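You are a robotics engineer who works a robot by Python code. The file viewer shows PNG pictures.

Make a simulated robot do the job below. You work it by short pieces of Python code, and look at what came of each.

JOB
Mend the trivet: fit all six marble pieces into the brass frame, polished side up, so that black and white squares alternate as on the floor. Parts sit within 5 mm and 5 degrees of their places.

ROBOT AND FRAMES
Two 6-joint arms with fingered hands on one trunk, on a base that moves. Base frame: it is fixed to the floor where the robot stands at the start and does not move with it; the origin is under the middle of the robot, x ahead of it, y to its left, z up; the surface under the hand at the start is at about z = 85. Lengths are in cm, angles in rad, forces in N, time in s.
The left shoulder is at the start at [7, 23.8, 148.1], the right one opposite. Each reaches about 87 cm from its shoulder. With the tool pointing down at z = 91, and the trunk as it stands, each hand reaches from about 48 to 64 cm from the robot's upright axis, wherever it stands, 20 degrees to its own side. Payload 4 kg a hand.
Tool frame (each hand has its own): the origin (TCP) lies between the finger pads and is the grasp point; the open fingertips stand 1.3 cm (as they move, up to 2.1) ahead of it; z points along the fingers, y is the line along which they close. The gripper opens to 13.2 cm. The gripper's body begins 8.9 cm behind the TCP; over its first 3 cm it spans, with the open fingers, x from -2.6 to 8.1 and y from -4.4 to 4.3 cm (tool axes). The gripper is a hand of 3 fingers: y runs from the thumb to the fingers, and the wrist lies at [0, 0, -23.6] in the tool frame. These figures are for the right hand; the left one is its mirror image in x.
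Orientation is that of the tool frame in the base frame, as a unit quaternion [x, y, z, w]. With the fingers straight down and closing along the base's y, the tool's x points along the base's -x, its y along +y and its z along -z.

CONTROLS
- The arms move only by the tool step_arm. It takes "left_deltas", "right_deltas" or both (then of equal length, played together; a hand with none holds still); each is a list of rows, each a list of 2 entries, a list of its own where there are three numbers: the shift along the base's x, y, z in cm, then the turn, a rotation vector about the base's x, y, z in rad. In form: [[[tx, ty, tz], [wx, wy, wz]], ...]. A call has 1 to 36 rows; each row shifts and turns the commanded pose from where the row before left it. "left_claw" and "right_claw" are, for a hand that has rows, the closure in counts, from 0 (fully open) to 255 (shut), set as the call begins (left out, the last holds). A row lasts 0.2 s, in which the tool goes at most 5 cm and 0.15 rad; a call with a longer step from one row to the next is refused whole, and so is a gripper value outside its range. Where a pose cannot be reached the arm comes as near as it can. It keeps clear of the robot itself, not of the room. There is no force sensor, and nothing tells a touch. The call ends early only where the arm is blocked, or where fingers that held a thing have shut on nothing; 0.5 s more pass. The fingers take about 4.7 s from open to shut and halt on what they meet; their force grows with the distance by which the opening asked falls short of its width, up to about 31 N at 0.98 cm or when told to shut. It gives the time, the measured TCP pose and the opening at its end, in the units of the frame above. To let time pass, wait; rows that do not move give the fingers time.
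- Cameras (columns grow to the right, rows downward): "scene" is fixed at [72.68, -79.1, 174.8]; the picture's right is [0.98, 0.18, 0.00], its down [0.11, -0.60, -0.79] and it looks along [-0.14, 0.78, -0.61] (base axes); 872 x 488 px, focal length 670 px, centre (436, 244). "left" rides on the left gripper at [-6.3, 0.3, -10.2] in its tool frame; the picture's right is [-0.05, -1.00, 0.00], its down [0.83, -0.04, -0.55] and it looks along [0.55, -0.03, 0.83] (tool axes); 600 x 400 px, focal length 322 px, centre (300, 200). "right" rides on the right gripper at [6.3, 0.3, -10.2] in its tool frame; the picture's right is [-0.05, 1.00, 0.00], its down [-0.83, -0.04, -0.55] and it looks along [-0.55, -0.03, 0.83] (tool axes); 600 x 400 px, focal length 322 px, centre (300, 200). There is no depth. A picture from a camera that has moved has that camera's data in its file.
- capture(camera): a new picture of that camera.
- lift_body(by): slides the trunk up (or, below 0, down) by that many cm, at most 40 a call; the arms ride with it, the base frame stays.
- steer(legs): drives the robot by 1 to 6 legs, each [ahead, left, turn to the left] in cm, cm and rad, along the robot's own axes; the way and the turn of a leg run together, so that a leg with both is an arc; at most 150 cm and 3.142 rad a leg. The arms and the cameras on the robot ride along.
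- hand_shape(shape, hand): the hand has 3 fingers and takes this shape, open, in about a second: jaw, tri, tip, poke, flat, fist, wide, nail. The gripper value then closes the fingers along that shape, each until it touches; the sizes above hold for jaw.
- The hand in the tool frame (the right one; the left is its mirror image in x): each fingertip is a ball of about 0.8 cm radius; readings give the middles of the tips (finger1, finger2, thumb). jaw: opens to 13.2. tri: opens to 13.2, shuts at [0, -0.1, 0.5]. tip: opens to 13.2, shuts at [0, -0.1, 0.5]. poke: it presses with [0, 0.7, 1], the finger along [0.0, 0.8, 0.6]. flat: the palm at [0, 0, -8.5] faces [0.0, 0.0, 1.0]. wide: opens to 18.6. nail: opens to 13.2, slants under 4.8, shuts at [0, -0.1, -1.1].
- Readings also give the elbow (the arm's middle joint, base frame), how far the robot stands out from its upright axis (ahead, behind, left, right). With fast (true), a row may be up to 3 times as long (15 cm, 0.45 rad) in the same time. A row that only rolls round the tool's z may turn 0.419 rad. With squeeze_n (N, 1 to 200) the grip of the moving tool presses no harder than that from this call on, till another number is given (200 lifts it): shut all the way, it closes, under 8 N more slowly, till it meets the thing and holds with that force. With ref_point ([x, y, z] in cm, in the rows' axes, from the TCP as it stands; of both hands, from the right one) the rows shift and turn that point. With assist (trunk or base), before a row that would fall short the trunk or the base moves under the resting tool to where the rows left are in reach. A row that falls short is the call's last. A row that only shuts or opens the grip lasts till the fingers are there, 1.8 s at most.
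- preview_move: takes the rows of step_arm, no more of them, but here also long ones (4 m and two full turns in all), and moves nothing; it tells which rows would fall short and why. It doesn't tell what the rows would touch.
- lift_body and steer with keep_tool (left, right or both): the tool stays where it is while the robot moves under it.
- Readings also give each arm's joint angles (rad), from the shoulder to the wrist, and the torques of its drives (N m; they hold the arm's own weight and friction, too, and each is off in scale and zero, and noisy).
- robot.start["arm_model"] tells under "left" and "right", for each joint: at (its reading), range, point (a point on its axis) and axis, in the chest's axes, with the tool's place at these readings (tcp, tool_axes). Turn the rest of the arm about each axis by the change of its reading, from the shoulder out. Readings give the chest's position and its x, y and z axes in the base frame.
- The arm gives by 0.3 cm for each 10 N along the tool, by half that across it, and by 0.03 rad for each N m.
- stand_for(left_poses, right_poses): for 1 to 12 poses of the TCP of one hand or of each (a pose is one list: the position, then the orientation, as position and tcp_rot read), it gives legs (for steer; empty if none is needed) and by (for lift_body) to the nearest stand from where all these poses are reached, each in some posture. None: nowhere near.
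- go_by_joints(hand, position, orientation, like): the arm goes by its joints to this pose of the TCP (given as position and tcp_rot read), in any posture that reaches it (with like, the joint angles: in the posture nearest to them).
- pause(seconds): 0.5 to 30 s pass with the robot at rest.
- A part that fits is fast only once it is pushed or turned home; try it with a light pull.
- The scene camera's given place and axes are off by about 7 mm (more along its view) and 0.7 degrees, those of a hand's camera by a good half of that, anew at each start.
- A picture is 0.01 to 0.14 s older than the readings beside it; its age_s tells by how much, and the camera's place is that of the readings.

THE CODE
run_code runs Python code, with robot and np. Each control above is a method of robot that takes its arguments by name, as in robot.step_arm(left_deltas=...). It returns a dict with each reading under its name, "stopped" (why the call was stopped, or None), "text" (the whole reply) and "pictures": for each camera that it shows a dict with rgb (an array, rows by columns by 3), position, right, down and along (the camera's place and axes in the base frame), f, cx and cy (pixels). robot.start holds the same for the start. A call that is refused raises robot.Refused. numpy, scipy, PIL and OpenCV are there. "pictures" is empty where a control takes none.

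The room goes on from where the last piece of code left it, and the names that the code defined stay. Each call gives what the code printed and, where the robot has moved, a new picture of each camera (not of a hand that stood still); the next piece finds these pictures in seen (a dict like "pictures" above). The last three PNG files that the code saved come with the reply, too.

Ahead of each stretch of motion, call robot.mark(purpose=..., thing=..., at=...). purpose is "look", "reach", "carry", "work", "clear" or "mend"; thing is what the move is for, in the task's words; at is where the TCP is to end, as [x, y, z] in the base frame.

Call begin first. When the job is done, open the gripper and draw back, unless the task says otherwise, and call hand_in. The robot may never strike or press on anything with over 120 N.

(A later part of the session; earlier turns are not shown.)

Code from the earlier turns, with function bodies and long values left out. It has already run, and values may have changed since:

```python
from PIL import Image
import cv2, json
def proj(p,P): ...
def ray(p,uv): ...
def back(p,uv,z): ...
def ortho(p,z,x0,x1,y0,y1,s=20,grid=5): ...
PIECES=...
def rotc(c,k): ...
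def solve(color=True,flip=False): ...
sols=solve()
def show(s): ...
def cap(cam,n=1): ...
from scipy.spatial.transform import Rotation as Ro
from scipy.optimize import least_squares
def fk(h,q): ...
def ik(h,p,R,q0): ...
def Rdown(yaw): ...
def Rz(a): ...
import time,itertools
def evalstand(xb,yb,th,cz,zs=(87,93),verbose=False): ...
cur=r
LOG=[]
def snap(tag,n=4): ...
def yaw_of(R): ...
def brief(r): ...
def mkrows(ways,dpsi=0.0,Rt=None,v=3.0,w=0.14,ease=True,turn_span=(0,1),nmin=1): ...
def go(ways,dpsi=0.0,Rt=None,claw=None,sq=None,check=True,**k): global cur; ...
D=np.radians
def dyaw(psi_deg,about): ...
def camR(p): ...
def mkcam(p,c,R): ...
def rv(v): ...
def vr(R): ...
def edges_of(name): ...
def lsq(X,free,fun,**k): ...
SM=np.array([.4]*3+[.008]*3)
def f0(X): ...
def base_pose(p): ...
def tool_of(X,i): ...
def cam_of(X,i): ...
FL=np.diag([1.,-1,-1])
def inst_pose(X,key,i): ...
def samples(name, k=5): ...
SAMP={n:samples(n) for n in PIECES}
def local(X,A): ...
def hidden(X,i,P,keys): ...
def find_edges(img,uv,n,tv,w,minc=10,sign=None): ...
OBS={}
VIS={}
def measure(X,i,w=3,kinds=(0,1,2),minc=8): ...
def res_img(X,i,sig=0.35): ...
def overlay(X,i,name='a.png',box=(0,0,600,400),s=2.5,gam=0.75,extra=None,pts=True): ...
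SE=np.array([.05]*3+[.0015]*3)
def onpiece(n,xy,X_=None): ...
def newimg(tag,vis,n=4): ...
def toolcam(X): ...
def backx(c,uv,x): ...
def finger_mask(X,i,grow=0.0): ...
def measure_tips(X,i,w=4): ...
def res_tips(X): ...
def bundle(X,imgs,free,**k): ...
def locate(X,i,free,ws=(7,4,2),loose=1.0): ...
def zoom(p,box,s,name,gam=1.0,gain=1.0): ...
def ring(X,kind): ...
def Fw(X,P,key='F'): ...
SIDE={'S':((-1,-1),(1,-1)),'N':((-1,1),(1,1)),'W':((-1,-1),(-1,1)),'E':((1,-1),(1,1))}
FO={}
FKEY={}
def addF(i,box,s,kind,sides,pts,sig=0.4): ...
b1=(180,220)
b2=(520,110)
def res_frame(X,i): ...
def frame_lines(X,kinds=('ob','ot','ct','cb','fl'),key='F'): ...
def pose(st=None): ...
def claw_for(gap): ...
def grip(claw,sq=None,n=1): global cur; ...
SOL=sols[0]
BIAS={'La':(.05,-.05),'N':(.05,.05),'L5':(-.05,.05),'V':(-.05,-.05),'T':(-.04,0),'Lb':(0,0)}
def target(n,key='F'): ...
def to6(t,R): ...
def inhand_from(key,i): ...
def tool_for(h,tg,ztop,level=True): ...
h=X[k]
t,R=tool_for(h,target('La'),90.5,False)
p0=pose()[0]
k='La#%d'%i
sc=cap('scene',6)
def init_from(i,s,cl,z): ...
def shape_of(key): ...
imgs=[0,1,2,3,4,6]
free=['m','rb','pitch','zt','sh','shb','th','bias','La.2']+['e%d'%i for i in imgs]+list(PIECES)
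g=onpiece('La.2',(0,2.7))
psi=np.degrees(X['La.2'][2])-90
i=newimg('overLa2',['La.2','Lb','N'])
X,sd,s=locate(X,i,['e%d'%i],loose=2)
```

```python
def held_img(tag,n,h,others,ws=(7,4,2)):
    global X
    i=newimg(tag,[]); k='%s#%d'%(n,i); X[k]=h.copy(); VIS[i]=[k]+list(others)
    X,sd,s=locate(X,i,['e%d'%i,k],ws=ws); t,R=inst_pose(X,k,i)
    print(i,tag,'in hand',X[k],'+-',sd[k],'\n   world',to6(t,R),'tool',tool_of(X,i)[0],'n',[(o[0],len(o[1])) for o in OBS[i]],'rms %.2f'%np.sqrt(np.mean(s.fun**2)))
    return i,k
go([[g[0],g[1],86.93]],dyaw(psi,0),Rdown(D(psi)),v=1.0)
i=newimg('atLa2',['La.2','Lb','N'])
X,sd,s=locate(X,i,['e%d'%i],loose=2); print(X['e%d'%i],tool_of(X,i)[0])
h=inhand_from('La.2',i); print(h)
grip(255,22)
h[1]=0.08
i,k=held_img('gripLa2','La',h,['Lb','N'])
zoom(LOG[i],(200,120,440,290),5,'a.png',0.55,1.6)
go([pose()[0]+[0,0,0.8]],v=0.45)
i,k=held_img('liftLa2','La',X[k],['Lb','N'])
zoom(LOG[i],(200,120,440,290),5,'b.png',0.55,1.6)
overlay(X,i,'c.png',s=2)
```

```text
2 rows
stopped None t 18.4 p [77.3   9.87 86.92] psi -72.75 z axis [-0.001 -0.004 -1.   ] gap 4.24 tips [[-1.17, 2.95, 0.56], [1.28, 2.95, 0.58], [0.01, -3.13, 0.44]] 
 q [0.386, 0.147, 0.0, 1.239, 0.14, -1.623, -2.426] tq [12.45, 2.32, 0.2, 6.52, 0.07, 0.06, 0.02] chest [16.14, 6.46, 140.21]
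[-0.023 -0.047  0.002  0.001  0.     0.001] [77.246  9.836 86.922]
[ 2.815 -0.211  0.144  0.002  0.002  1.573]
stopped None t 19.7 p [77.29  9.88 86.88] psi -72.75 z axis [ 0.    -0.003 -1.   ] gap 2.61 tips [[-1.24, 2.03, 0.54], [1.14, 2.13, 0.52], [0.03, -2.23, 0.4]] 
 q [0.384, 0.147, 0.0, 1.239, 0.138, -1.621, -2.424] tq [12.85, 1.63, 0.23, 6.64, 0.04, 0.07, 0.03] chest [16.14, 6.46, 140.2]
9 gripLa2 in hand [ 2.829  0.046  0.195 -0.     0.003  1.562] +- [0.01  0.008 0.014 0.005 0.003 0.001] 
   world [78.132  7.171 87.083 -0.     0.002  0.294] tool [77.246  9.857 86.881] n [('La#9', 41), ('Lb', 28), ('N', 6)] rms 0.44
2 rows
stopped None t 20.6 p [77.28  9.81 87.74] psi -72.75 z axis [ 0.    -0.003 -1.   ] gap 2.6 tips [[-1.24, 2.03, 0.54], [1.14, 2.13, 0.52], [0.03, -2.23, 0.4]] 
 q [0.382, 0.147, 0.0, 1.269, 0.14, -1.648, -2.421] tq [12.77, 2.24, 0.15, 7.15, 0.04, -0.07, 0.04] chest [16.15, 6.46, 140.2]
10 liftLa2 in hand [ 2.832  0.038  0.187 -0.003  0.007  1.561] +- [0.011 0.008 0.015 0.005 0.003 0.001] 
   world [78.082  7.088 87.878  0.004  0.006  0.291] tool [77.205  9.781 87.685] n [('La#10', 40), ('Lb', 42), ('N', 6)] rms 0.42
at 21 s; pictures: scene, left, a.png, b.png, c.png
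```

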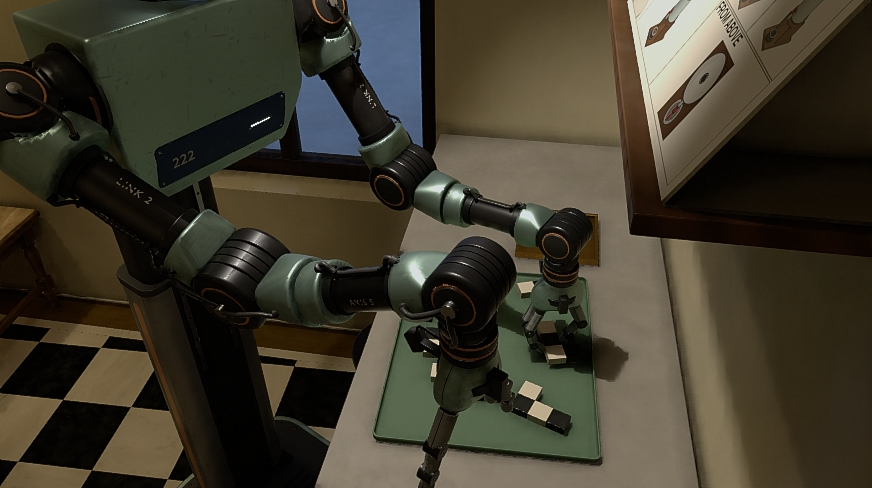

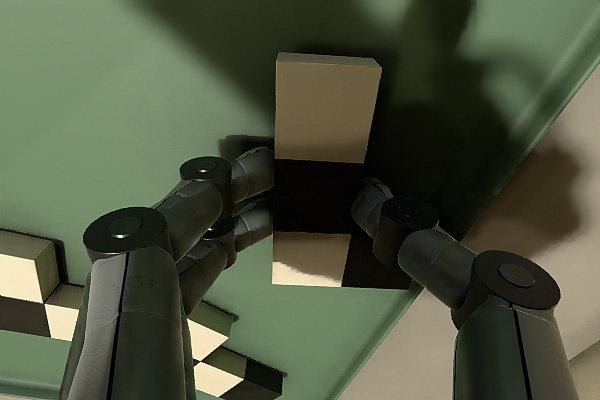

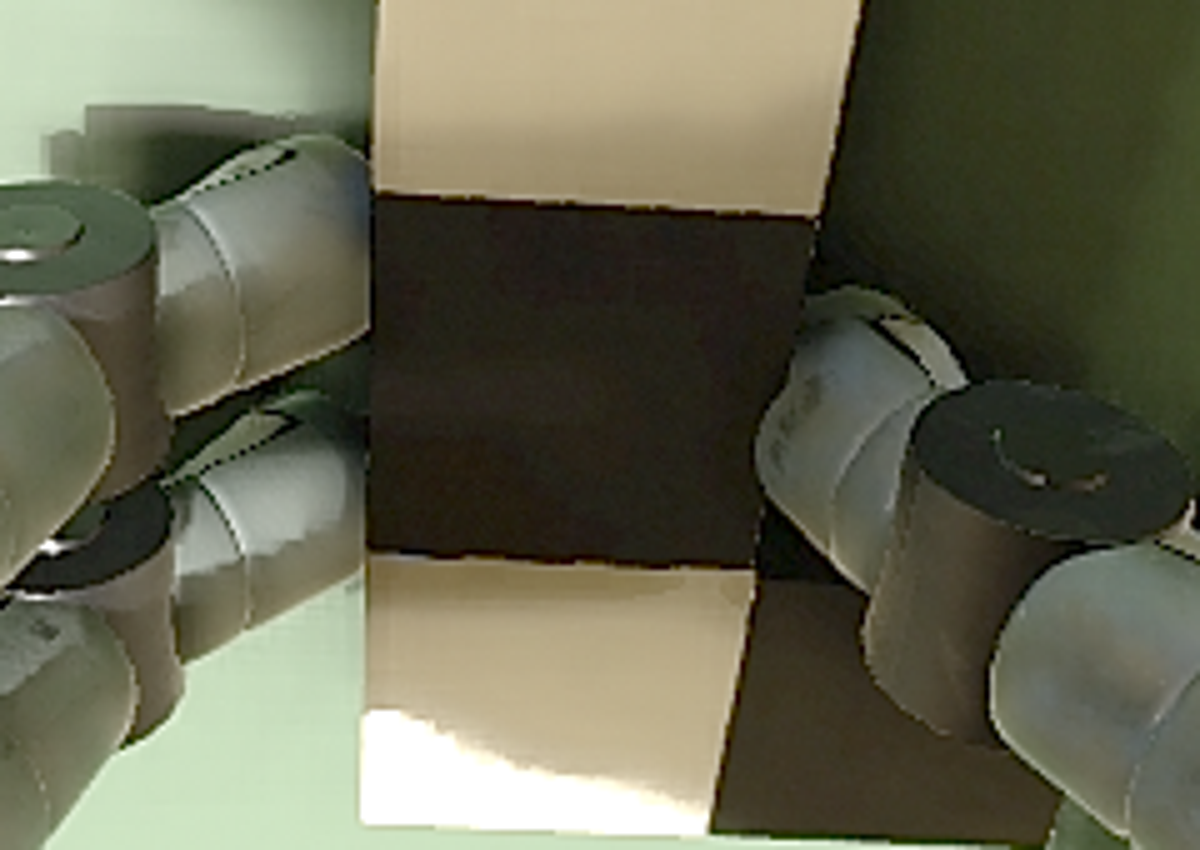

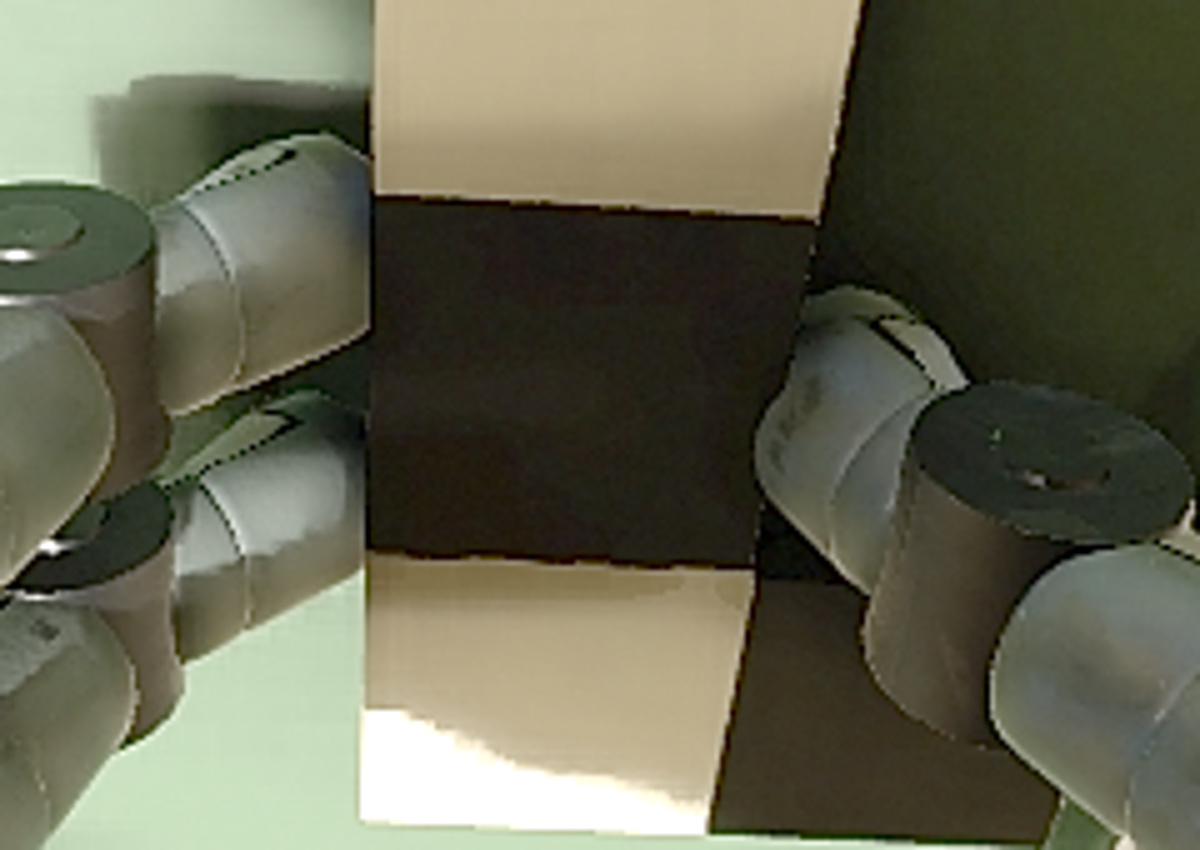

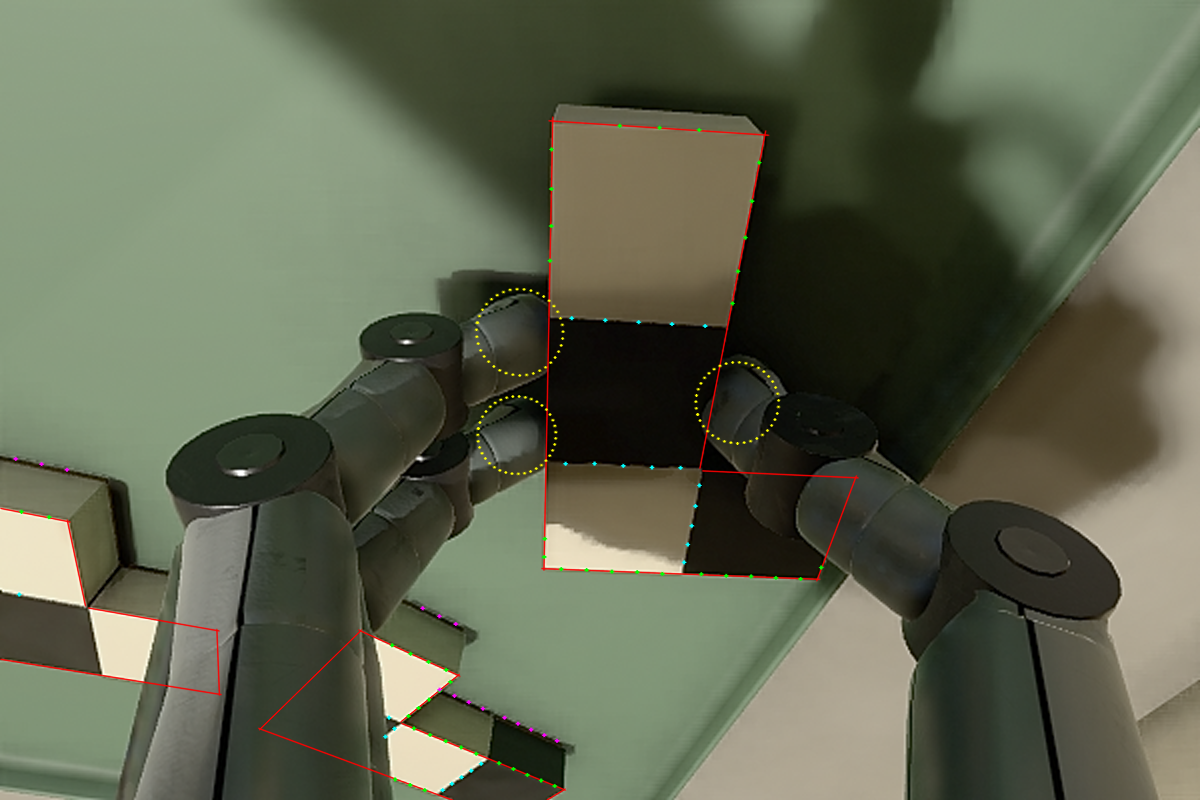

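```python
def mkrows(ways,dpsi=0.0,Rt=None,v=3.0,w=0.14,ramp=3,turn_span=(0,1),nmin=1,smooth=True):
    p0,R0_=pose()
    P=np.array([p0]+[np.array(a,float) for a in ways])
    if smooth and len(P)>2:
        for _ in range(3): P=np.vstack([P[0]]+[q for a,b in zip(P[:-1],P[1:]) for q in (a+(b-a)*min(.25,1.5/(np.linalg.norm(b-a)+1e-9)),b-(b-a)*min(.25,1.5/(np.linalg.norm(b-a)+1e-9)))]+[P[-1]])
    seg=np.linalg.norm(np.diff(P,axis=0),axis=1); s=np.r_[0,np.cumsum(seg)]
    res=np.zeros(3) if Rt is None else Ro.from_matrix(Rt@(Rz(dpsi)@R0_).T).as_rotvec()
    for n in range(nmin,120):
        wt=np.minimum(1,np.minimum(np.arange(n)+1,n-np.arange(n))/float(ramp)); u=np.r_[0,np.cumsum(wt)]/wt.sum()
        Q=np.stack([np.interp(u*s[-1],s,P[:,i]) for i in range(3)],1)
        ur=np.clip((u-turn_span[0])/(turn_span[1]-turn_span[0]),0,1)
        Rs=[Ro.from_rotvec(res*a).as_matrix()@Rz(dpsi*a) for a in ur]
        dq=np.diff(Q,axis=0); dr=np.array([Ro.from_matrix(Rs[i+1]@Rs[i].T).as_rotvec() for i in range(n)])
        if np.linalg.norm(dq,axis=1).max()<=v and np.linalg.norm(dr,axis=1).max()<=w and np.abs(np.diff(ur)*dpsi).max()<=w: break
    return [[a.tolist(),b.tolist()] for a,b in zip(dq,dr)]
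X,sd,s=lsq(X,['F','G'],lambda X:np.concatenate([res_frame(X,i) for i in (0,1,2)])); print(X['F'],X['G'])
h=X[k]; t,R=tool_for(h,target('La'),89.7,False); print(t,np.degrees(yaw_of(R)))
robot.mark(purpose='carry',thing='marble piece (short L with white corner)',at=[t[0],t[1],88.0])
p0=pose()[0]; pm=p0+(t-p0)*0.27; pm[2]=89.3
go([pm],D(72*.27),v=1.5)
i,k=held_img('midLa','La',h,['Lb','N'])
if np.abs(X[k]-h)[:3].max()<0.06 and np.abs(X[k]-h)[3:].max()<0.03 and not cur['stopped']:
    go([t],dyaw(np.degrees(yaw_of(R)),50),R,v=1.5)
    i,k=held_img('overF La','La',X[k],['T'])
overlay(X,i,'a.png',extra=frame_lines(X,('ot','fl')))
```

```text
[77.269 44.704 -0.007] [ 8.671  8.052  0.047 85.495 86.192 86.752 86.953]
[80.821 38.188 89.513] 0.18103213194252302
8 rows
stopped None t 22.5 p [78.08 17.62 89.39] psi -52.72 z axis [-0.003 -0.001 -1.   ] gap 2.6 tips [[-1.24, 2.03, 0.54], [1.14, 2.13, 0.52], [0.03, -2.23, 0.4]] 
 q [0.316, 0.337, 0.0, 1.361, 0.323, -1.689, -2.101] tq [11.81, 5.22, 0.19, 6.29, 0.08, 0.06, -0.04] chest [16.14, 6.5, 140.2]
11 midLa in hand [ 2.834  0.039  0.182 -0.001  0.007  1.561] +- [0.014 0.008 0.018 0.005 0.003 0.001] 
   world [79.824 15.353 89.534  0.005  0.008  0.641] tool [78.076 17.585 89.357] n [('La#11', 37), ('N', 1)] rms 0.41
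16 rows
stopped None t 26.0 p [80.9  38.06 89.43] psi -0.23 z axis [-0.006  0.    -1.   ] gap 2.6 tips [[-1.24, 2.03, 0.54], [1.14, 2.13, 0.52], [0.03, -2.23, 0.4]] 
 q [0.216, 0.77, 0.0, 1.15, 0.75, -1.482, -1.401] tq [9.25, 11.66, 0.07, 5.22, 0.12, 0.05, 0.0] chest [16.17, 6.52, 140.17]
12 overF La in hand [2.837 0.04  0.175 0.002 0.007 1.562] +- [0.009 0.009 0.018 0.006 0.004 0.001] 
   world [83.68  37.913 89.648  0.001  0.014  1.558] tool [80.842 37.881 89.491] n [('La#12', 36), ('T', 21)] rms 0.58
at 26 s; pictures: scene, left, a.png
```

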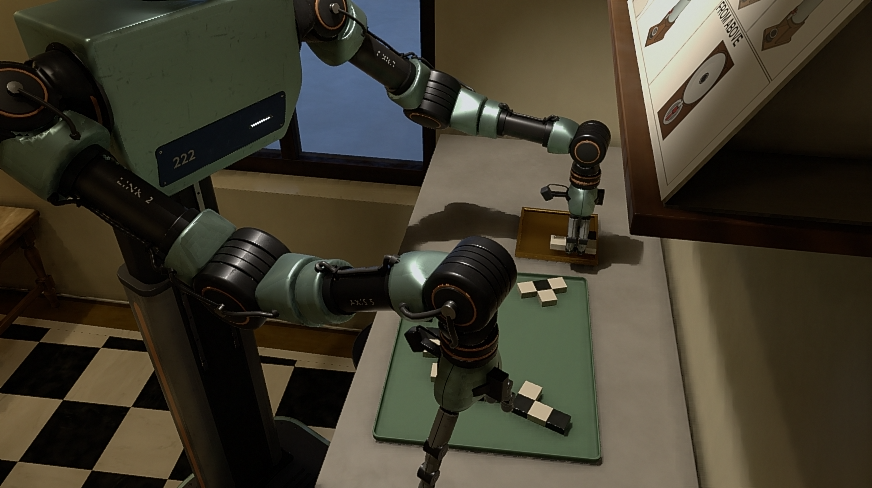

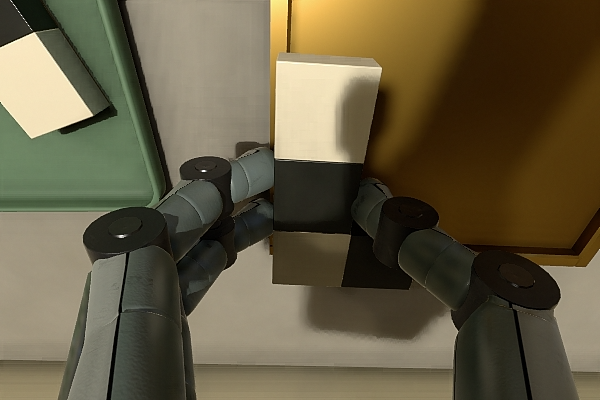

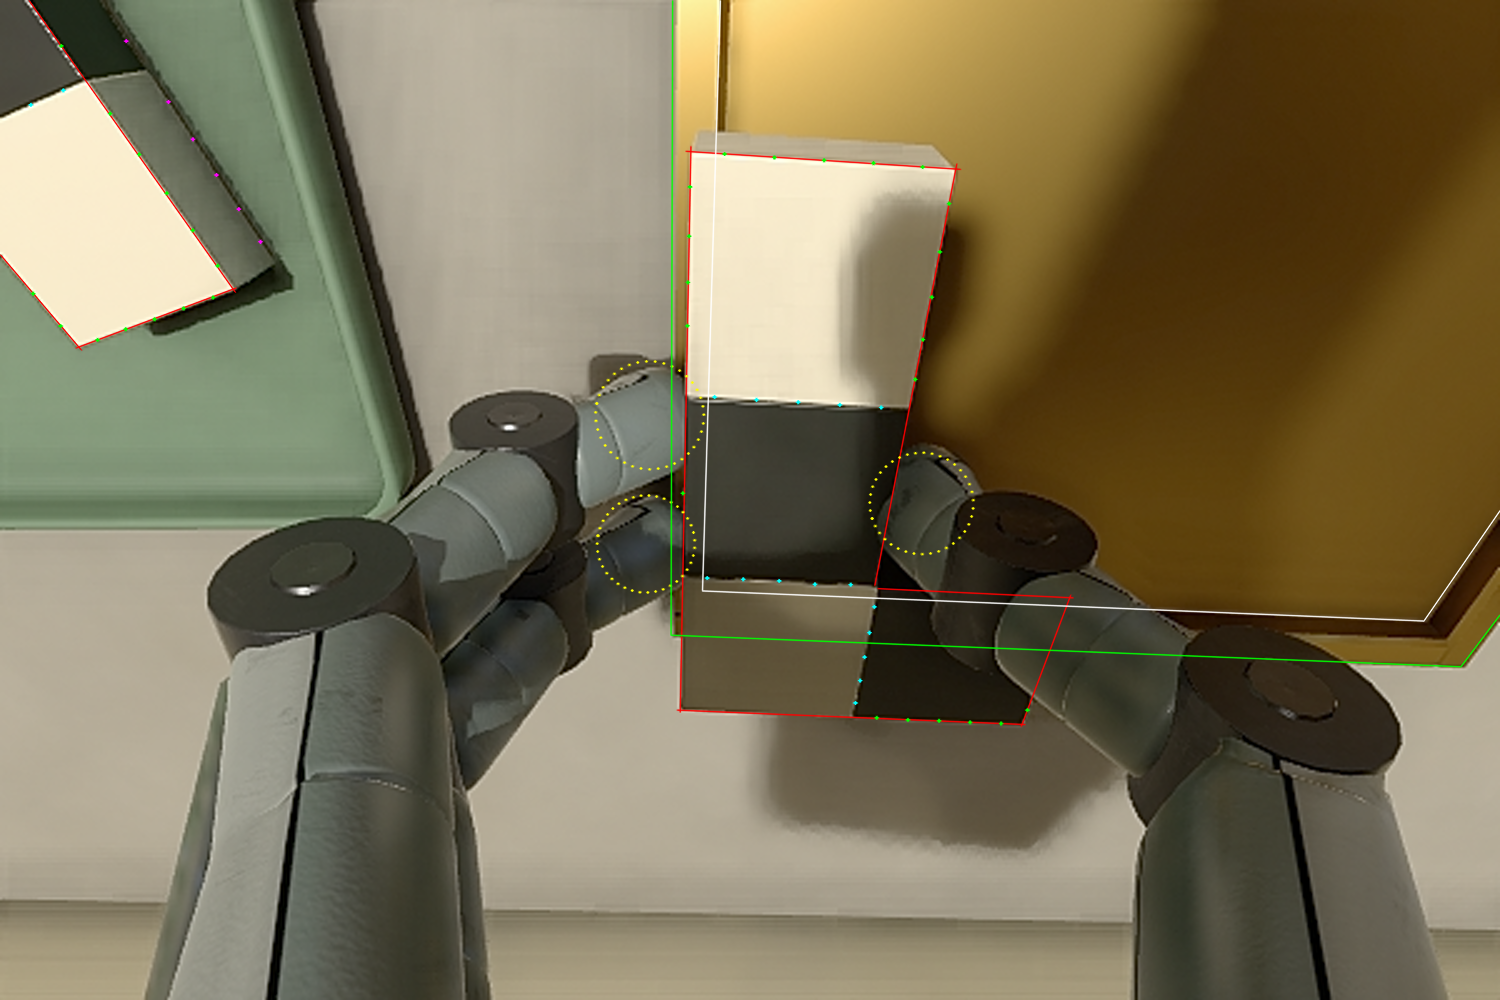

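```python
FO[2]=[(('ct' if k_=='cb' else k_),a,b,c) for k_,a,b,c in FO[2]]
for j in (0,1): FO[j]=[o for o in FO[j] if o[0]!='cb']
FMAN={j:[o for o in FO[j] if o[0] in('seam',)] for j in (0,1,2)}
NRM={'S':(0,-1),'N':(0,1),'W':(-1,0),'E':(1,0)}
def measure_frame(X,i,w=2,minc=4):
    c=cam_of(X,i); fm=finger_mask(X,i); FO[i]=list(FMAN.get(i,[])); key=FKEY.get(i,'F')
    for sd_ in 'SNWE':
        nw=rv([0,0,X[key][2]])@np.r_[NRM[sd_],0]
        def line(kind):
            h,z=ring(X,kind); u=np.linspace(-7.5,7.5,21)[:,None]; nn=np.array(NRM[sd_],float)
            return Fw(X,np.c_[nn*h+u*np.array([-nn[1],nn[0]]),np.full(len(u),z)],key)
        UV={k_:proj(c,line(k_)) for k_ in ('ot','ob','ct','fl')}
        for kind,other in (('ot','ob'),('ob','ot'),('ct','fl'),('fl','ct')):
            P=line(kind); uv=UV[kind]; tv=proj(c,P+0.05*np.cross([0,0,1.],nw))-uv; tv/=np.linalg.norm(tv,axis=1)[:,None]; n=np.c_[-tv[:,1],tv[:,0]]
            n*=np.sign(((proj(c,P+.05*nw)-uv)*n).sum(1))[:,None]
            d=((UV[other]-uv)*n).sum(1)
            ok={'ot':d<-0.3,'ob':d<-4,'ct':d<-3.5,'fl':d>3.5}[kind]
            ok=ok&((P-c['position'])@c['along']>1)&(uv[:,0]>4)&(uv[:,0]<596)&(uv[:,1]>4)&(uv[:,1]<396)
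            for o in (-.2,0,.2): ok&=~hidden(X,i,P+o*nw,VIS[i])
            for o in (-.2,.2): ok&=~hidden(X,i,P+o*np.cross([0,0,1.],nw),VIS[i])
            ii=np.clip(uv,0,[599,399]).astype(int); ok&=fm[ii[:,1],ii[:,0]]==0
            if not ok.any(): continue
            off,good=find_edges(LOG[i]['avg'],uv[ok],n[ok],tv[ok],w,minc)
            if good.any(): FO[i].append((kind,sd_,(uv[ok]+off[:,None]*n[ok])[good],0.45 if kind=='ot' else 0.7))
def res_all(X,i,sg=0.35): return np.concatenate([res_img(X,i,sg),res_frame(X,i,sg/0.35)])
def res_frame(X,i,mul=1.0):
    r=[]
    if not FO.get(i): return np.zeros(0)
    c=cam_of(X,i)
    for kind,sd_,uv,sig in FO[i]:
        h,z=ring(X,kind); A,B=Fw(X,[[u*h,v*h,z] for u,v in SIDE[sd_]],FKEY.get(i,'F'))
        n=np.cross(A-c['position'],B-c['position']); n/=np.hypot(n@c['right'],n@c['down'])
        d=(ray(c,uv)@n)*c['f']/sig/mul; r.append(np.sign(d)*np.sqrt(2*np.log1p(d*d/2)))
    return np.concatenate(r)
def bundle(X,imgs,free,**k):
    cache={}
    def one(X,i):
        ks=['m','f','pitch','zt','zf','sh','shb','th','bias','G',FKEY.get(i,'F'),'e%d'%i]+VIS[i]
        sig=(i,np.concatenate([np.ravel(X[a]) for a in ks]).tobytes())
        if sig not in cache: cache[sig]=res_all(X,i)
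        return cache[sig]
    def fun(X): return np.concatenate([X['m']/SM,[(X['pitch']-3.2)/0.004,X['G'][2]/0.01,(X['zf']-X['G'][4]-X['th'])/0.05]]+([res_tips(X)] if 'm' in free else [])+[X['e%d'%i]/SE for i in imgs]+[one(X,i) for i in imgs])
    return lsq(X,free,fun,max_nfev=15,**k)
def locate(X,i,free,ws=(7,4,2),loose=1.0):
    for w in ws:
        measure(X,i,w,kinds=(0,1) if w>2.5 else (0,1,2),minc=8 if w>2.5 else 5); measure_frame(X,i,min(w,4))
        sg=max(0.35,w/4.) if w>2.5 else 0.35
        X,sd,s=lsq(X,free,lambda X:np.concatenate([X['e%d'%i]/SE/loose,res_all(X,i,sg)]),max_nfev=30)
    return X,sd,s
_ov=overlay
def overlay(X,i,name='a.png',box=(0,0,600,400),s=2.5,**k):
    k.setdefault('extra',frame_lines(X,('ot','ct'),FKEY.get(i,'F'))); _ov(X,i,name,box,s,**k); im=np.array(Image.open(name))
    for kind,sd_,uv,sig in FO.get(i,[]):
        for u in uv: cv2.circle(im,tuple((((u-box[:2])*s-.5)*16).astype(int).tolist()),28,(0,0,255),-1,cv2.LINE_AA,4)
    Image.fromarray(im).save(name)
X['zf']=X['G'][4]+X['th']; X['G'][2]=0
SE=np.array([.06]*3+[.0015]*3)
imgs=[0,1,2,3,4,6,7,8,12]
free=['m','rb','pitch','zt','zf','sh','shb','th','bias','La.2','F','G','La#12']+['e%d'%i for i in imgs]+list(PIECES)
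t0=time.time()
for it in range(2):
    for j in imgs: measure(X,j,2,minc=5); measure_frame(X,j,2)
    X,sd,s=bundle(X,imgs,free)
for f in free: print(f,X[f],sd[f])
print(time.time()-t0,np.sqrt(np.mean(s.fun**2)))
print(to6(*inst_pose(X,'La#12',12)),target('La'))
overlay(X,12)
```

```text
m [-0.634  0.558  0.114  0.001  0.    -0.002] [-0.  0.  0.  0.  0. -0.]
rb [0.81  0.834] [0. 0.]
pitch 3.199309341202283 0.0
zt 87.00051205027167 0.0
zf -650567639.2777107 0.0
sh 0.05598499003246664 0.0
shb 4735225644.1921835 0.0
th -650567725.4265519 0.0
bias 0.07333762311832731 0.0
La.2 [77.918  7.083  0.305] [0. 0. 0.]
F [77.302 44.9   -0.007] [ 0.  0. -0.]
G [ 8.780e+00  7.971e+00 -6.014e-03  8.534e+01  8.615e+01 -6.845e+08  8.674e+01] [ 0.  0. -0.  0.  0. -0.  0.]
La#12 [ 2.876  0.055  0.137 -0.002  0.006  1.563] [ 0.  0.  0. -0.  0.  0.]
e0 [ 0.02   0.031  0.054 -0.001  0.001  0.   ] [ 0.  0.  0. -0.  0.  0.]
e1 [-0.056  0.019  0.044 -0.    -0.    -0.001] [-0.  0.  0. -0. -0. -0.]
e2 [ 0.032  0.004 -0.006 -0.001  0.    -0.   ] [ 0. -0. -0. -0.  0. -0.]
e3 [-0.044 -0.012  0.033 -0.     0.     0.001] [-0. -0.  0. -0.  0.  0.]
e4 [ 0.026 -0.008 -0.018 -0.    -0.    -0.001] [ 0. -0. -0. -0. -0. -0.]
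e6 [ 0.008  0.047 -0.024  0.    -0.    -0.001] [ 0.  0. -0.  0.  0. -0.]
e7 [ 0.011 -0.013 -0.064 -0.     0.     0.   ] [ 0. -0. -0. -0.  0.  0.]
e8 [-0.007 -0.016 -0.024  0.001 -0.     0.   ] [-0. -0. -0.  0. -0.  0.]
e12 [ 0.012 -0.052  0.005 -0.    -0.     0.   ] [ 0. -0.  0. -0.  0.  0.]
L5 [52.974 17.632  0.058] [0. 0. 0.]
V [56.099  5.519  0.085] [0. 0. 0.]
N [58.663 -0.028  0.056] [ 0. -0.  0.]
T [74.798 25.928  0.375] [0. 0. 0.]
La [77.971  3.921  0.38 ] [0. 0. 0.]
Lb [73.278 -4.739 -0.35 ] [ 0. -0. -0.]
4.079099178314209 0.4692095133525571
[83.714 37.976 89.546 -0.003  0.012  1.559] [83.705 38.406  1.564]
at 26 s; pictures: a.png
```

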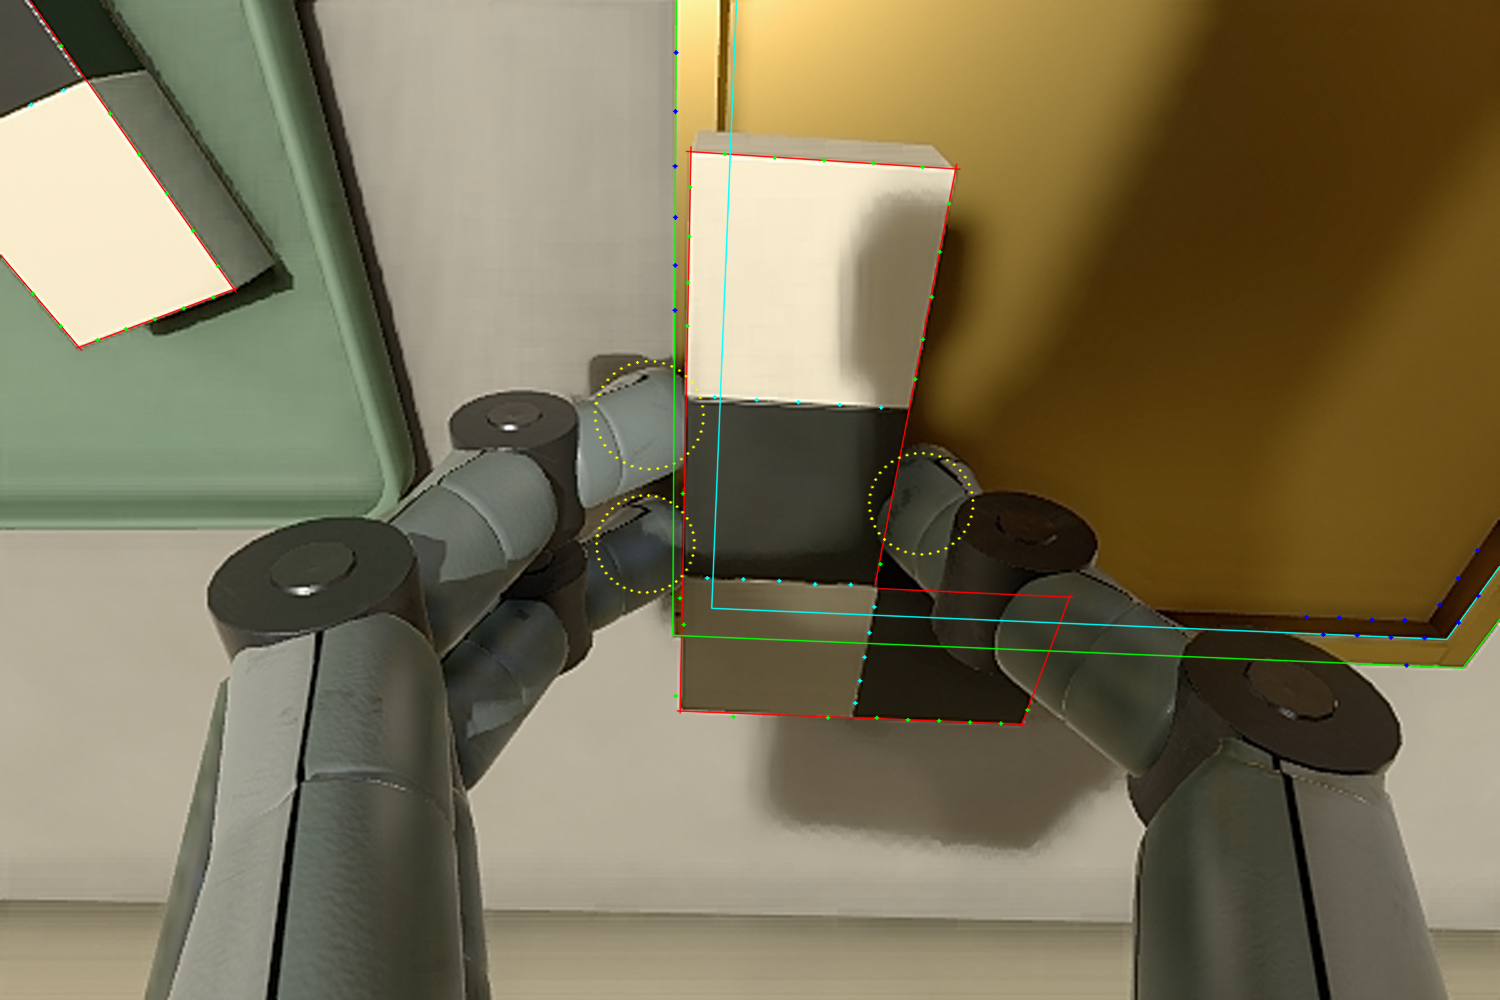

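```python
def lsq(X,free,fun,**k):
    sz=[np.size(X[f]) for f in free]; off=np.r_[0,np.cumsum(sz)]
    def un(x):
        Y=dict(X)
        for i,f in enumerate(free): Y[f]=x[off[i]:off[i+1]].copy() if np.ndim(X[f]) else float(x[off[i]])
        return Y
    x0=np.concatenate([np.ravel(X[f]) for f in free]).astype(float)
    s=least_squares(lambda d:np.r_[fun(un(x0+d)),d/1.0],x0*0,x_scale='jac',method='lm',diff_step=None,max_nfev=k.get('max_nfev',20)*(len(x0)+1))
    sd=un(np.sqrt(np.diag(np.linalg.inv(s.jac.T@s.jac))))
    return un(x0+s.x),{f:sd[f] for f in free},s
X.update(th=1.5,shb=0.09,F=np.array([77.28,44.77,-0.0065]),G=np.array([8.7,8.07,0,85.43,86.13,86.7,86.89]),zf=87.63)
FMAN[12]=[('ct','S',np.array([(723,10),(719,120)])/2.5,0.7)]
FMAN[2]+=[('ct','S',np.array([(352,922),(636,495)])/8+b2,0.5)]
for it in range(2):
    for j in imgs: measure(X,j,2,minc=6); measure_frame(X,j,2.5)
    X,sd,s=bundle(X,imgs,free)
for f in free: print(f,X[f],sd[f])
print(np.sqrt(np.mean(s.fun**2)))
print(to6(*inst_pose(X,'La#12',12)),target('La'))
overlay(X,12,'a.png',(230,0,600,290),4)
overlay(X,1,'b.png',(180,220,380,360),6)
zoom(LOG[12],(255,0,335,80),10,'c.png')
```

```text
m [-0.633  0.563  0.114  0.001  0.    -0.002] [0.024 0.025 0.052 0.001 0.001 0.002]
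rb [0.808 0.836] [0.028 0.031]
pitch 3.199252309473021 0.0034978781643878617
zt 87.00236333871881 0.05911232059816275
zf 87.69406536011022 0.7083044177812485
sh 0.0559203683400278 0.0021066432163900947
shb 0.13826835985592678 1.0
th 1.5672723442751342 0.7083044177812485
bias 0.0720943155410873 0.019817085587170345
La.2 [77.916  7.081  0.305] [0.032 0.03  0.002]
F [77.305 44.904 -0.006] [0.066 0.047 0.002]
G [ 8.783  7.997 -0.004 85.155 86.127 86.7   86.711] [0.018 0.023 0.01  0.066 0.066 1.    0.066]
La#12 [ 2.876  0.051  0.138 -0.002  0.006  1.563] [0.026 0.028 0.055 0.004 0.003 0.002]
e0 [ 0.02   0.033  0.048 -0.001  0.001  0.   ] [0.04  0.038 0.026 0.001 0.001 0.001]
e1 [-0.052  0.021  0.037 -0.    -0.    -0.001] [0.037 0.036 0.027 0.001 0.001 0.001]
e2 [ 0.028 -0.002 -0.002 -0.001  0.     0.   ] [0.03  0.029 0.023 0.001 0.001 0.001]
e3 [-0.044 -0.013  0.033 -0.     0.001  0.001] [0.028 0.026 0.024 0.001 0.001 0.001]
e4 [ 0.026 -0.009 -0.017 -0.    -0.    -0.001] [0.028 0.025 0.023 0.001 0.001 0.001]
e6 [ 0.007  0.047 -0.023  0.    -0.    -0.001] [0.026 0.026 0.027 0.001 0.001 0.001]
e7 [ 0.011 -0.013 -0.062 -0.     0.     0.   ] [0.026 0.025 0.024 0.001 0.001 0.001]
e8 [-0.007 -0.017 -0.023  0.001 -0.     0.   ] [0.025 0.025 0.023 0.001 0.001 0.001]
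e12 [ 0.011 -0.046  0.009 -0.    -0.     0.   ] [0.048 0.036 0.026 0.001 0.001 0.001]
L5 [52.976 17.636  0.058] [0.034 0.05  0.002]
V [56.098  5.522  0.085] [0.041 0.047 0.004]
N [58.661 -0.025  0.056] [0.046 0.047 0.003]
T [74.798 25.927  0.375] [0.031 0.026 0.002]
La [77.968  3.918  0.38 ] [0.036 0.03  0.002]
Lb [73.274 -4.74  -0.35 ] [0.051 0.035 0.002]
0.45630829644359383
[83.713 37.978 89.552 -0.003  0.012  1.559] [83.713 38.414  1.564]
at 26 s; pictures: a.png, b.png, c.png
```

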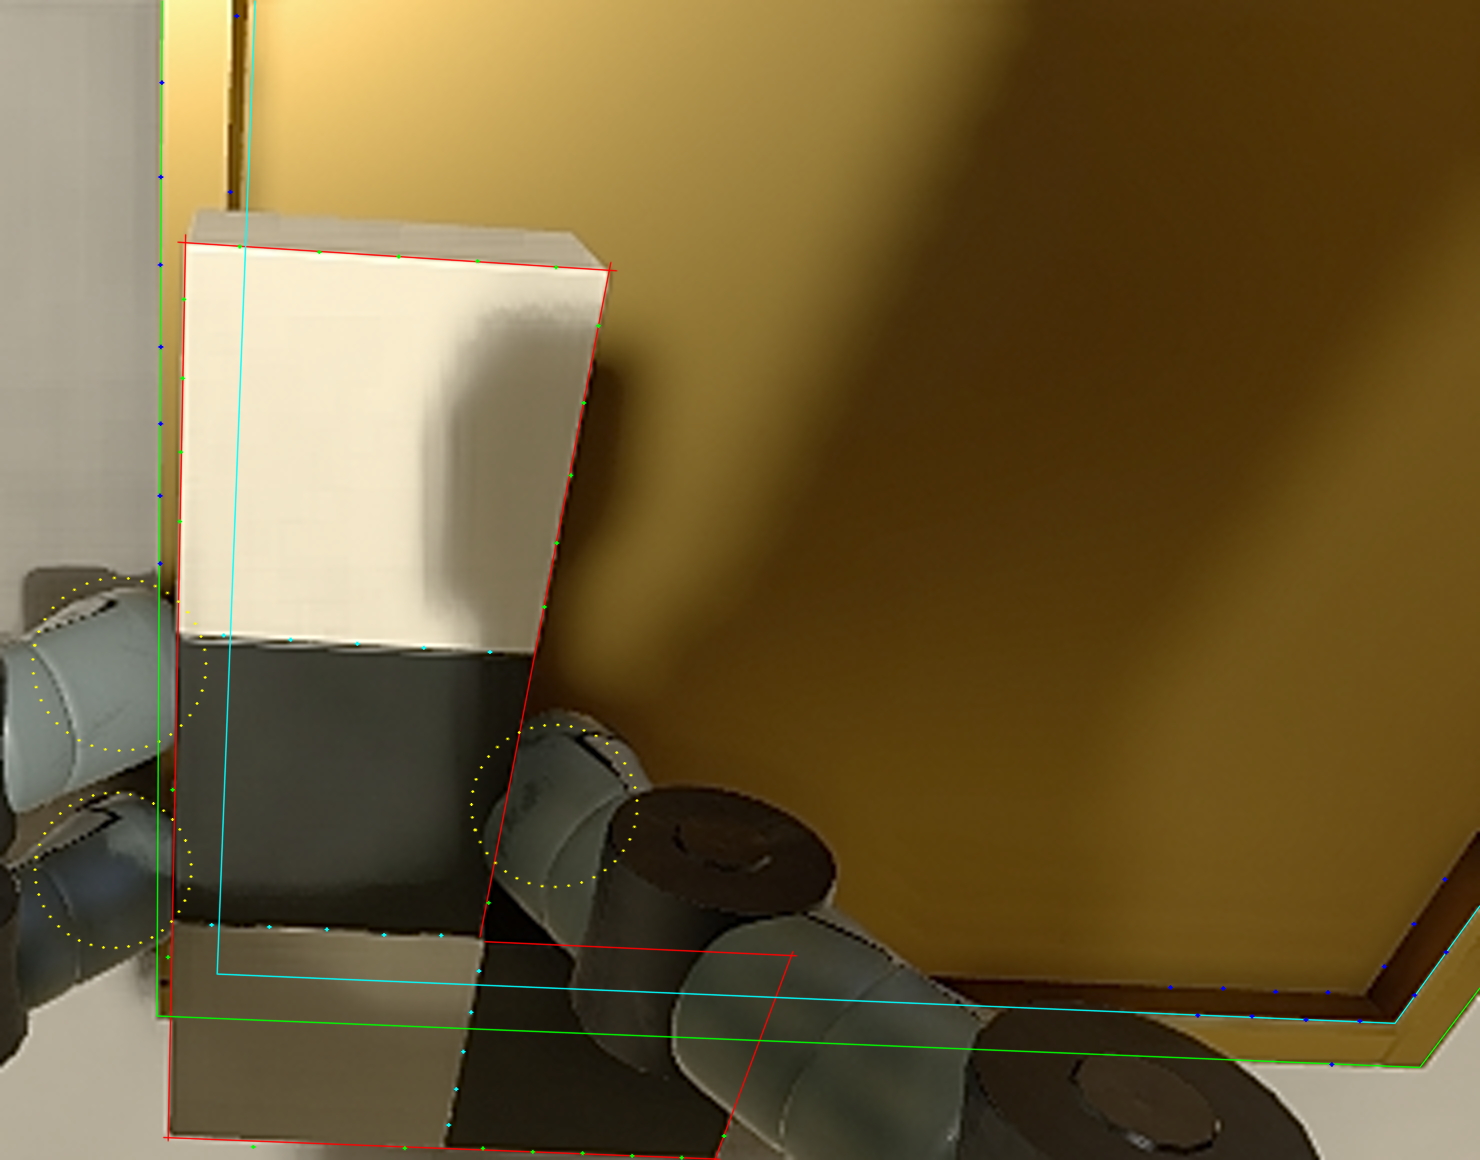

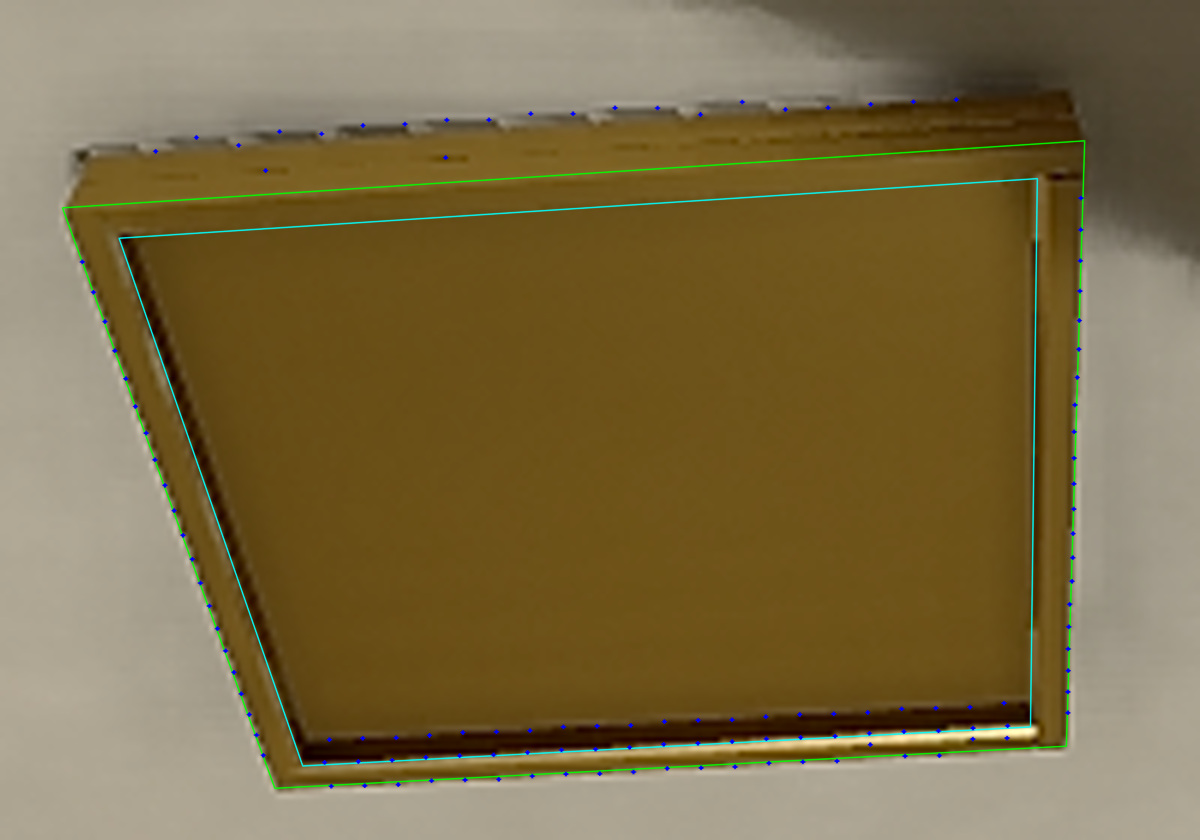

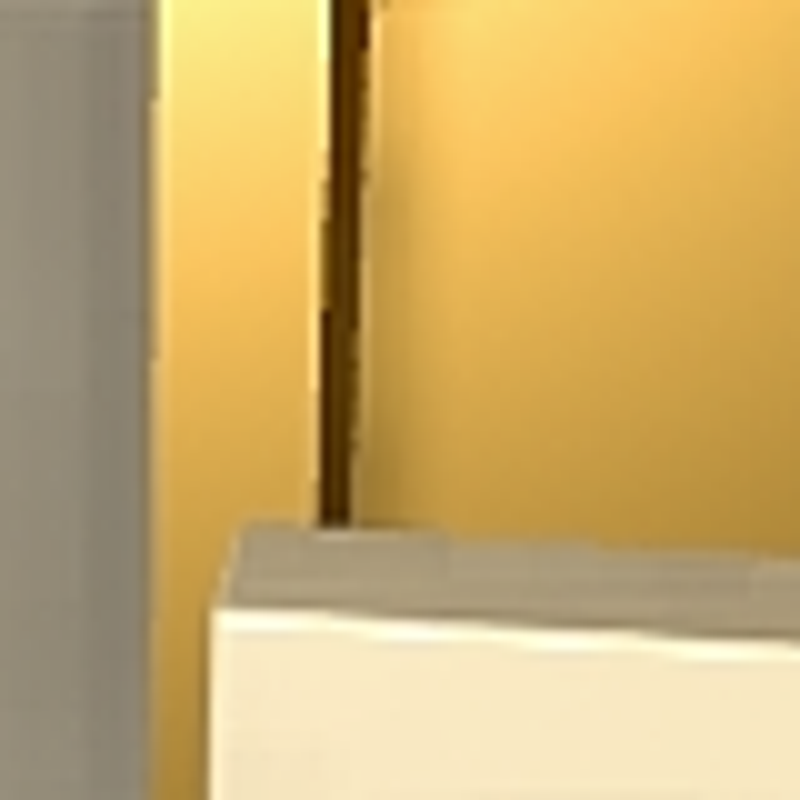

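```python
def measure_frame(X,i,w=2,minc=4):
    c=cam_of(X,i); fm=finger_mask(X,i); FO[i]=list(FMAN.get(i,[])); key=FKEY.get(i,'F')
    for sd_ in 'SNWE':
        nw=rv([0,0,X[key][2]])@np.r_[NRM[sd_],0]
        def line(kind):
            h,z=ring(X,kind); u=np.linspace(-7.7,7.7,29)[:,None]; nn=np.array(NRM[sd_],float)
            return Fw(X,np.c_[nn*h+u*np.array([-nn[1],nn[0]]),np.full(len(u),z)],key)
        UV={k_:proj(c,line(k_)) for k_ in ('ot','ob','cb','fl')}
        for kind,other in (('ot','ob'),('cb','fl'),('fl','cb')):
            P=line(kind); uv=UV[kind]; tv=proj(c,P+0.05*np.cross([0,0,1.],nw))-uv; tv/=np.linalg.norm(tv,axis=1)[:,None]; n=np.c_[-tv[:,1],tv[:,0]]
            n*=np.sign(((proj(c,P+.05*nw)-uv)*n).sum(1))[:,None]
            d=((UV[other]-uv)*n).sum(1)
            ok={'ot':d<-0.3,'cb':d<-3.5,'fl':d>3.5}[kind]
            ok=ok&((P-c['position'])@c['along']>1)&(uv[:,0]>4)&(uv[:,0]<596)&(uv[:,1]>4)&(uv[:,1]<396)
            for o in (-.2,0,.2): ok&=~hidden(X,i,P+o*nw,VIS[i])
            for o in (-.2,.2): ok&=~hidden(X,i,P+o*np.cross([0,0,1.],nw),VIS[i])
            ii=np.clip(uv,0,[599,399]).astype(int); ok&=fm[ii[:,1],ii[:,0]]==0
            if not ok.any(): continue
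            off,good=find_edges(LOG[i]['avg'],uv[ok],n[ok],tv[ok],w,minc)
            if good.any(): FO[i].append((kind,sd_,(uv[ok]+off[:,None]*n[ok])[good],0.45 if kind=='ot' else 0.7))
def measure(X,i,w=3,kinds=(0,1,2),minc=8):
    c=cam_of(X,i); fm=finger_mask(X,i); OBS[i]=[]
    for key in VIS[i]:
        A=SAMP[shape_of(key)]; A=A[np.isin(A[:,7],kinds if '@' not in key else [k for k in kinds if k<2])]
        t,R=inst_pose(X,key,i); P=local(X,A)@R.T+t; T=np.c_[A[:,5:7],np.zeros(len(A))]@R.T; Nn=np.c_[A[:,6],-A[:,5],np.zeros(len(A))]@R.T
        uv=proj(c,P); tv=proj(c,P+.05*T)-uv; tv/=np.linalg.norm(tv,axis=1)[:,None]; n=np.c_[-tv[:,1],tv[:,0]]
        n*=np.sign(((proj(c,P+.05*Nn)-uv)*n).sum(1))[:,None]
        ok=((P-c['position'])@c['along']>1)&(uv[:,0]>4)&(uv[:,0]<596)&(uv[:,1]>4)&(uv[:,1]<396)
        ok&=~hidden(X,i,P+Nn*0.08*A[:,4:5],VIS[i]); ii=np.clip(uv,0,[599,399]).astype(int); ok&=fm[ii[:,1],ii[:,0]]==0
        hk=[q for q in VIS[i] if '#' in q and q!=key]
        for o in (Nn,-Nn,T,-T): ok&=~hidden(X,i,P+0.17*o,hk)
        A2=A.copy(); A2[:,4]=1-A[:,4]; side=((proj(c,local(X,A2)@R.T+t)-uv)*n).sum(1)*np.where(A[:,4]>0,-1,1)
        ok&=~((A[:,7]==2)&(side<4))&~((A[:,7]==1)&(side>-0.3)&(side<2.5))
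        if '@' in key:   # a black square's edge beside a neighbour in the frame can't be told from the neighbour's
            ok&=~((A[:,7]==1)&(A[:,8]==0)&hidden(X,i,P+0.8*Nn-[0,0,0.3],[q for q in VIS[i] if '@' in q and q!=key]))
        if not ok.any(): continue
        A,uv,n,tv=A[ok],uv[ok],n[ok],tv[ok]
        off,good=find_edges(LOG[i]['avg'],uv,n,tv,w,minc,np.where((A[:,7]<2)&(A[:,8]==1),-1,0))
        if good.any(): OBS[i].append((key,A[good],(uv+off[:,None]*n)[good],n[good]))
X.update(th=1.5,shb=0.09,G=np.array([8.75,8.07,0.13,85.3,86.05,86.6,86.8]),zf=87.55)
FMAN[12]=[('ct','S',np.array([(330,20),(318,500)])/10+[255,0],0.3),('cb','S',np.array([(371,20),(351,500)])/10+[255,0],0.4)]
FMAN[0]+=[('ob','S',np.array([(1081,970),(405,10)])/6,0.6)]; FMAN[1]+=[('ob','S',np.array([(102,185),(1247,106)])/7+b1,0.6)]; FMAN[2]+=[('ob','S',np.array([(228,812),(636,140)])/8+b2,0.5),('ot','S',np.array([(325,882),(636,400)])/8+b2,0.4)]
def bundle(X,imgs,free,**k):
    cache={}
    def one(X,i):
        ks=['m','f','pitch','zt','zf','sh','shb','th','bias','G',FKEY.get(i,'F'),'e%d'%i]+VIS[i]
        sig=(i,np.concatenate([np.ravel(X[a]) for a in ks]).tobytes())
        if sig not in cache: cache[sig]=res_all(X,i)
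        return cache[sig]
    def fun(X): return np.concatenate([X['m']/SM,[(X['pitch']-3.2)/0.004,(X['zf']-X['G'][4]-X['th'])/0.1]]+([res_tips(X)] if 'm' in free else [])+[X['e%d'%i]/SE for i in imgs]+[one(X,i) for i in imgs])
    return lsq(X,free,fun,max_nfev=15,**k)
for it in range(2):
    for j in imgs: measure(X,j,2,minc=6); measure_frame(X,j,2.5)
    X,sd,s=bundle(X,imgs,free)
for f in free[:12]: print(f,X[f],sd[f])
print(np.sqrt(np.mean(s.fun**2)))
print(to6(*inst_pose(X,'La#12',12)),target('La'))
for j in (0,1,2,12):
    o=0; r_=res_frame(X,j); L=[]
    for kind,sd_,uv,sig in FO[j]: L.append('%s%s %.1f(%d)'%(kind,sd_,r_[o:o+len(uv)].mean(),len(uv))); o+=len(uv)
    print(j,L)
overlay(X,12,'a.png',(230,0,600,290),3.5)
```

```text
m [-0.642  0.565  0.116  0.001  0.001 -0.002] [0.024 0.024 0.052 0.001 0.001 0.002]
rb [0.808 0.835] [0.028 0.031]
pitch 3.199266642705289 0.0034933704712362384
zt 87.01529887181994 0.05878889986786382
zf 87.67997568983102 0.11869639373091917
sh 0.05828710003937458 0.0019932949285076506
shb 0.09203221918503401 0.005866304227262228
th 1.5238401194751647 0.009998732396286226
bias 0.08067796010289979 0.019587031602075408
La.2 [77.909  7.088  0.305] [0.032 0.029 0.002]
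F [77.272 44.864 -0.006] [0.066 0.046 0.002]
G [ 8.731  8.023  0.118 85.41  86.156 86.719 86.85 ] [0.016 0.018 0.013 0.069 0.065 0.065 0.065]
0.4361664902590559
[83.7   37.974 89.569 -0.001  0.013  1.559] [83.684 38.38   1.565]
0 ['seamS 0.4(1)', 'seamS 0.8(1)', 'obS -0.2(2)', 'otN 0.1(5)', 'cbN -0.0(6)', 'flN -0.1(7)', 'otW 0.2(3)']
1 ['seamS 1.1(1)', 'seamS 0.8(1)', 'obS -0.3(2)', 'otN 0.1(29)', 'cbN 0.1(29)', 'flN -0.2(29)', 'otW 0.0(29)', 'otE -0.1(29)']
2 ['seamS 0.9(2)', 'ctS -0.4(2)', 'obS 0.2(2)', 'otS -0.9(2)', 'otE -0.1(3)', 'cbE 0.2(4)', 'flE 0.2(4)']
12 ['ctS 0.1(2)', 'cbS -0.5(2)', 'otS 0.0(10)', 'cbN -0.1(3)', 'flN 0.1(4)', 'otE -0.1(2)', 'cbE 0.1(5)', 'flE 0.0(6)']
at 26 s; pictures: a.png
```

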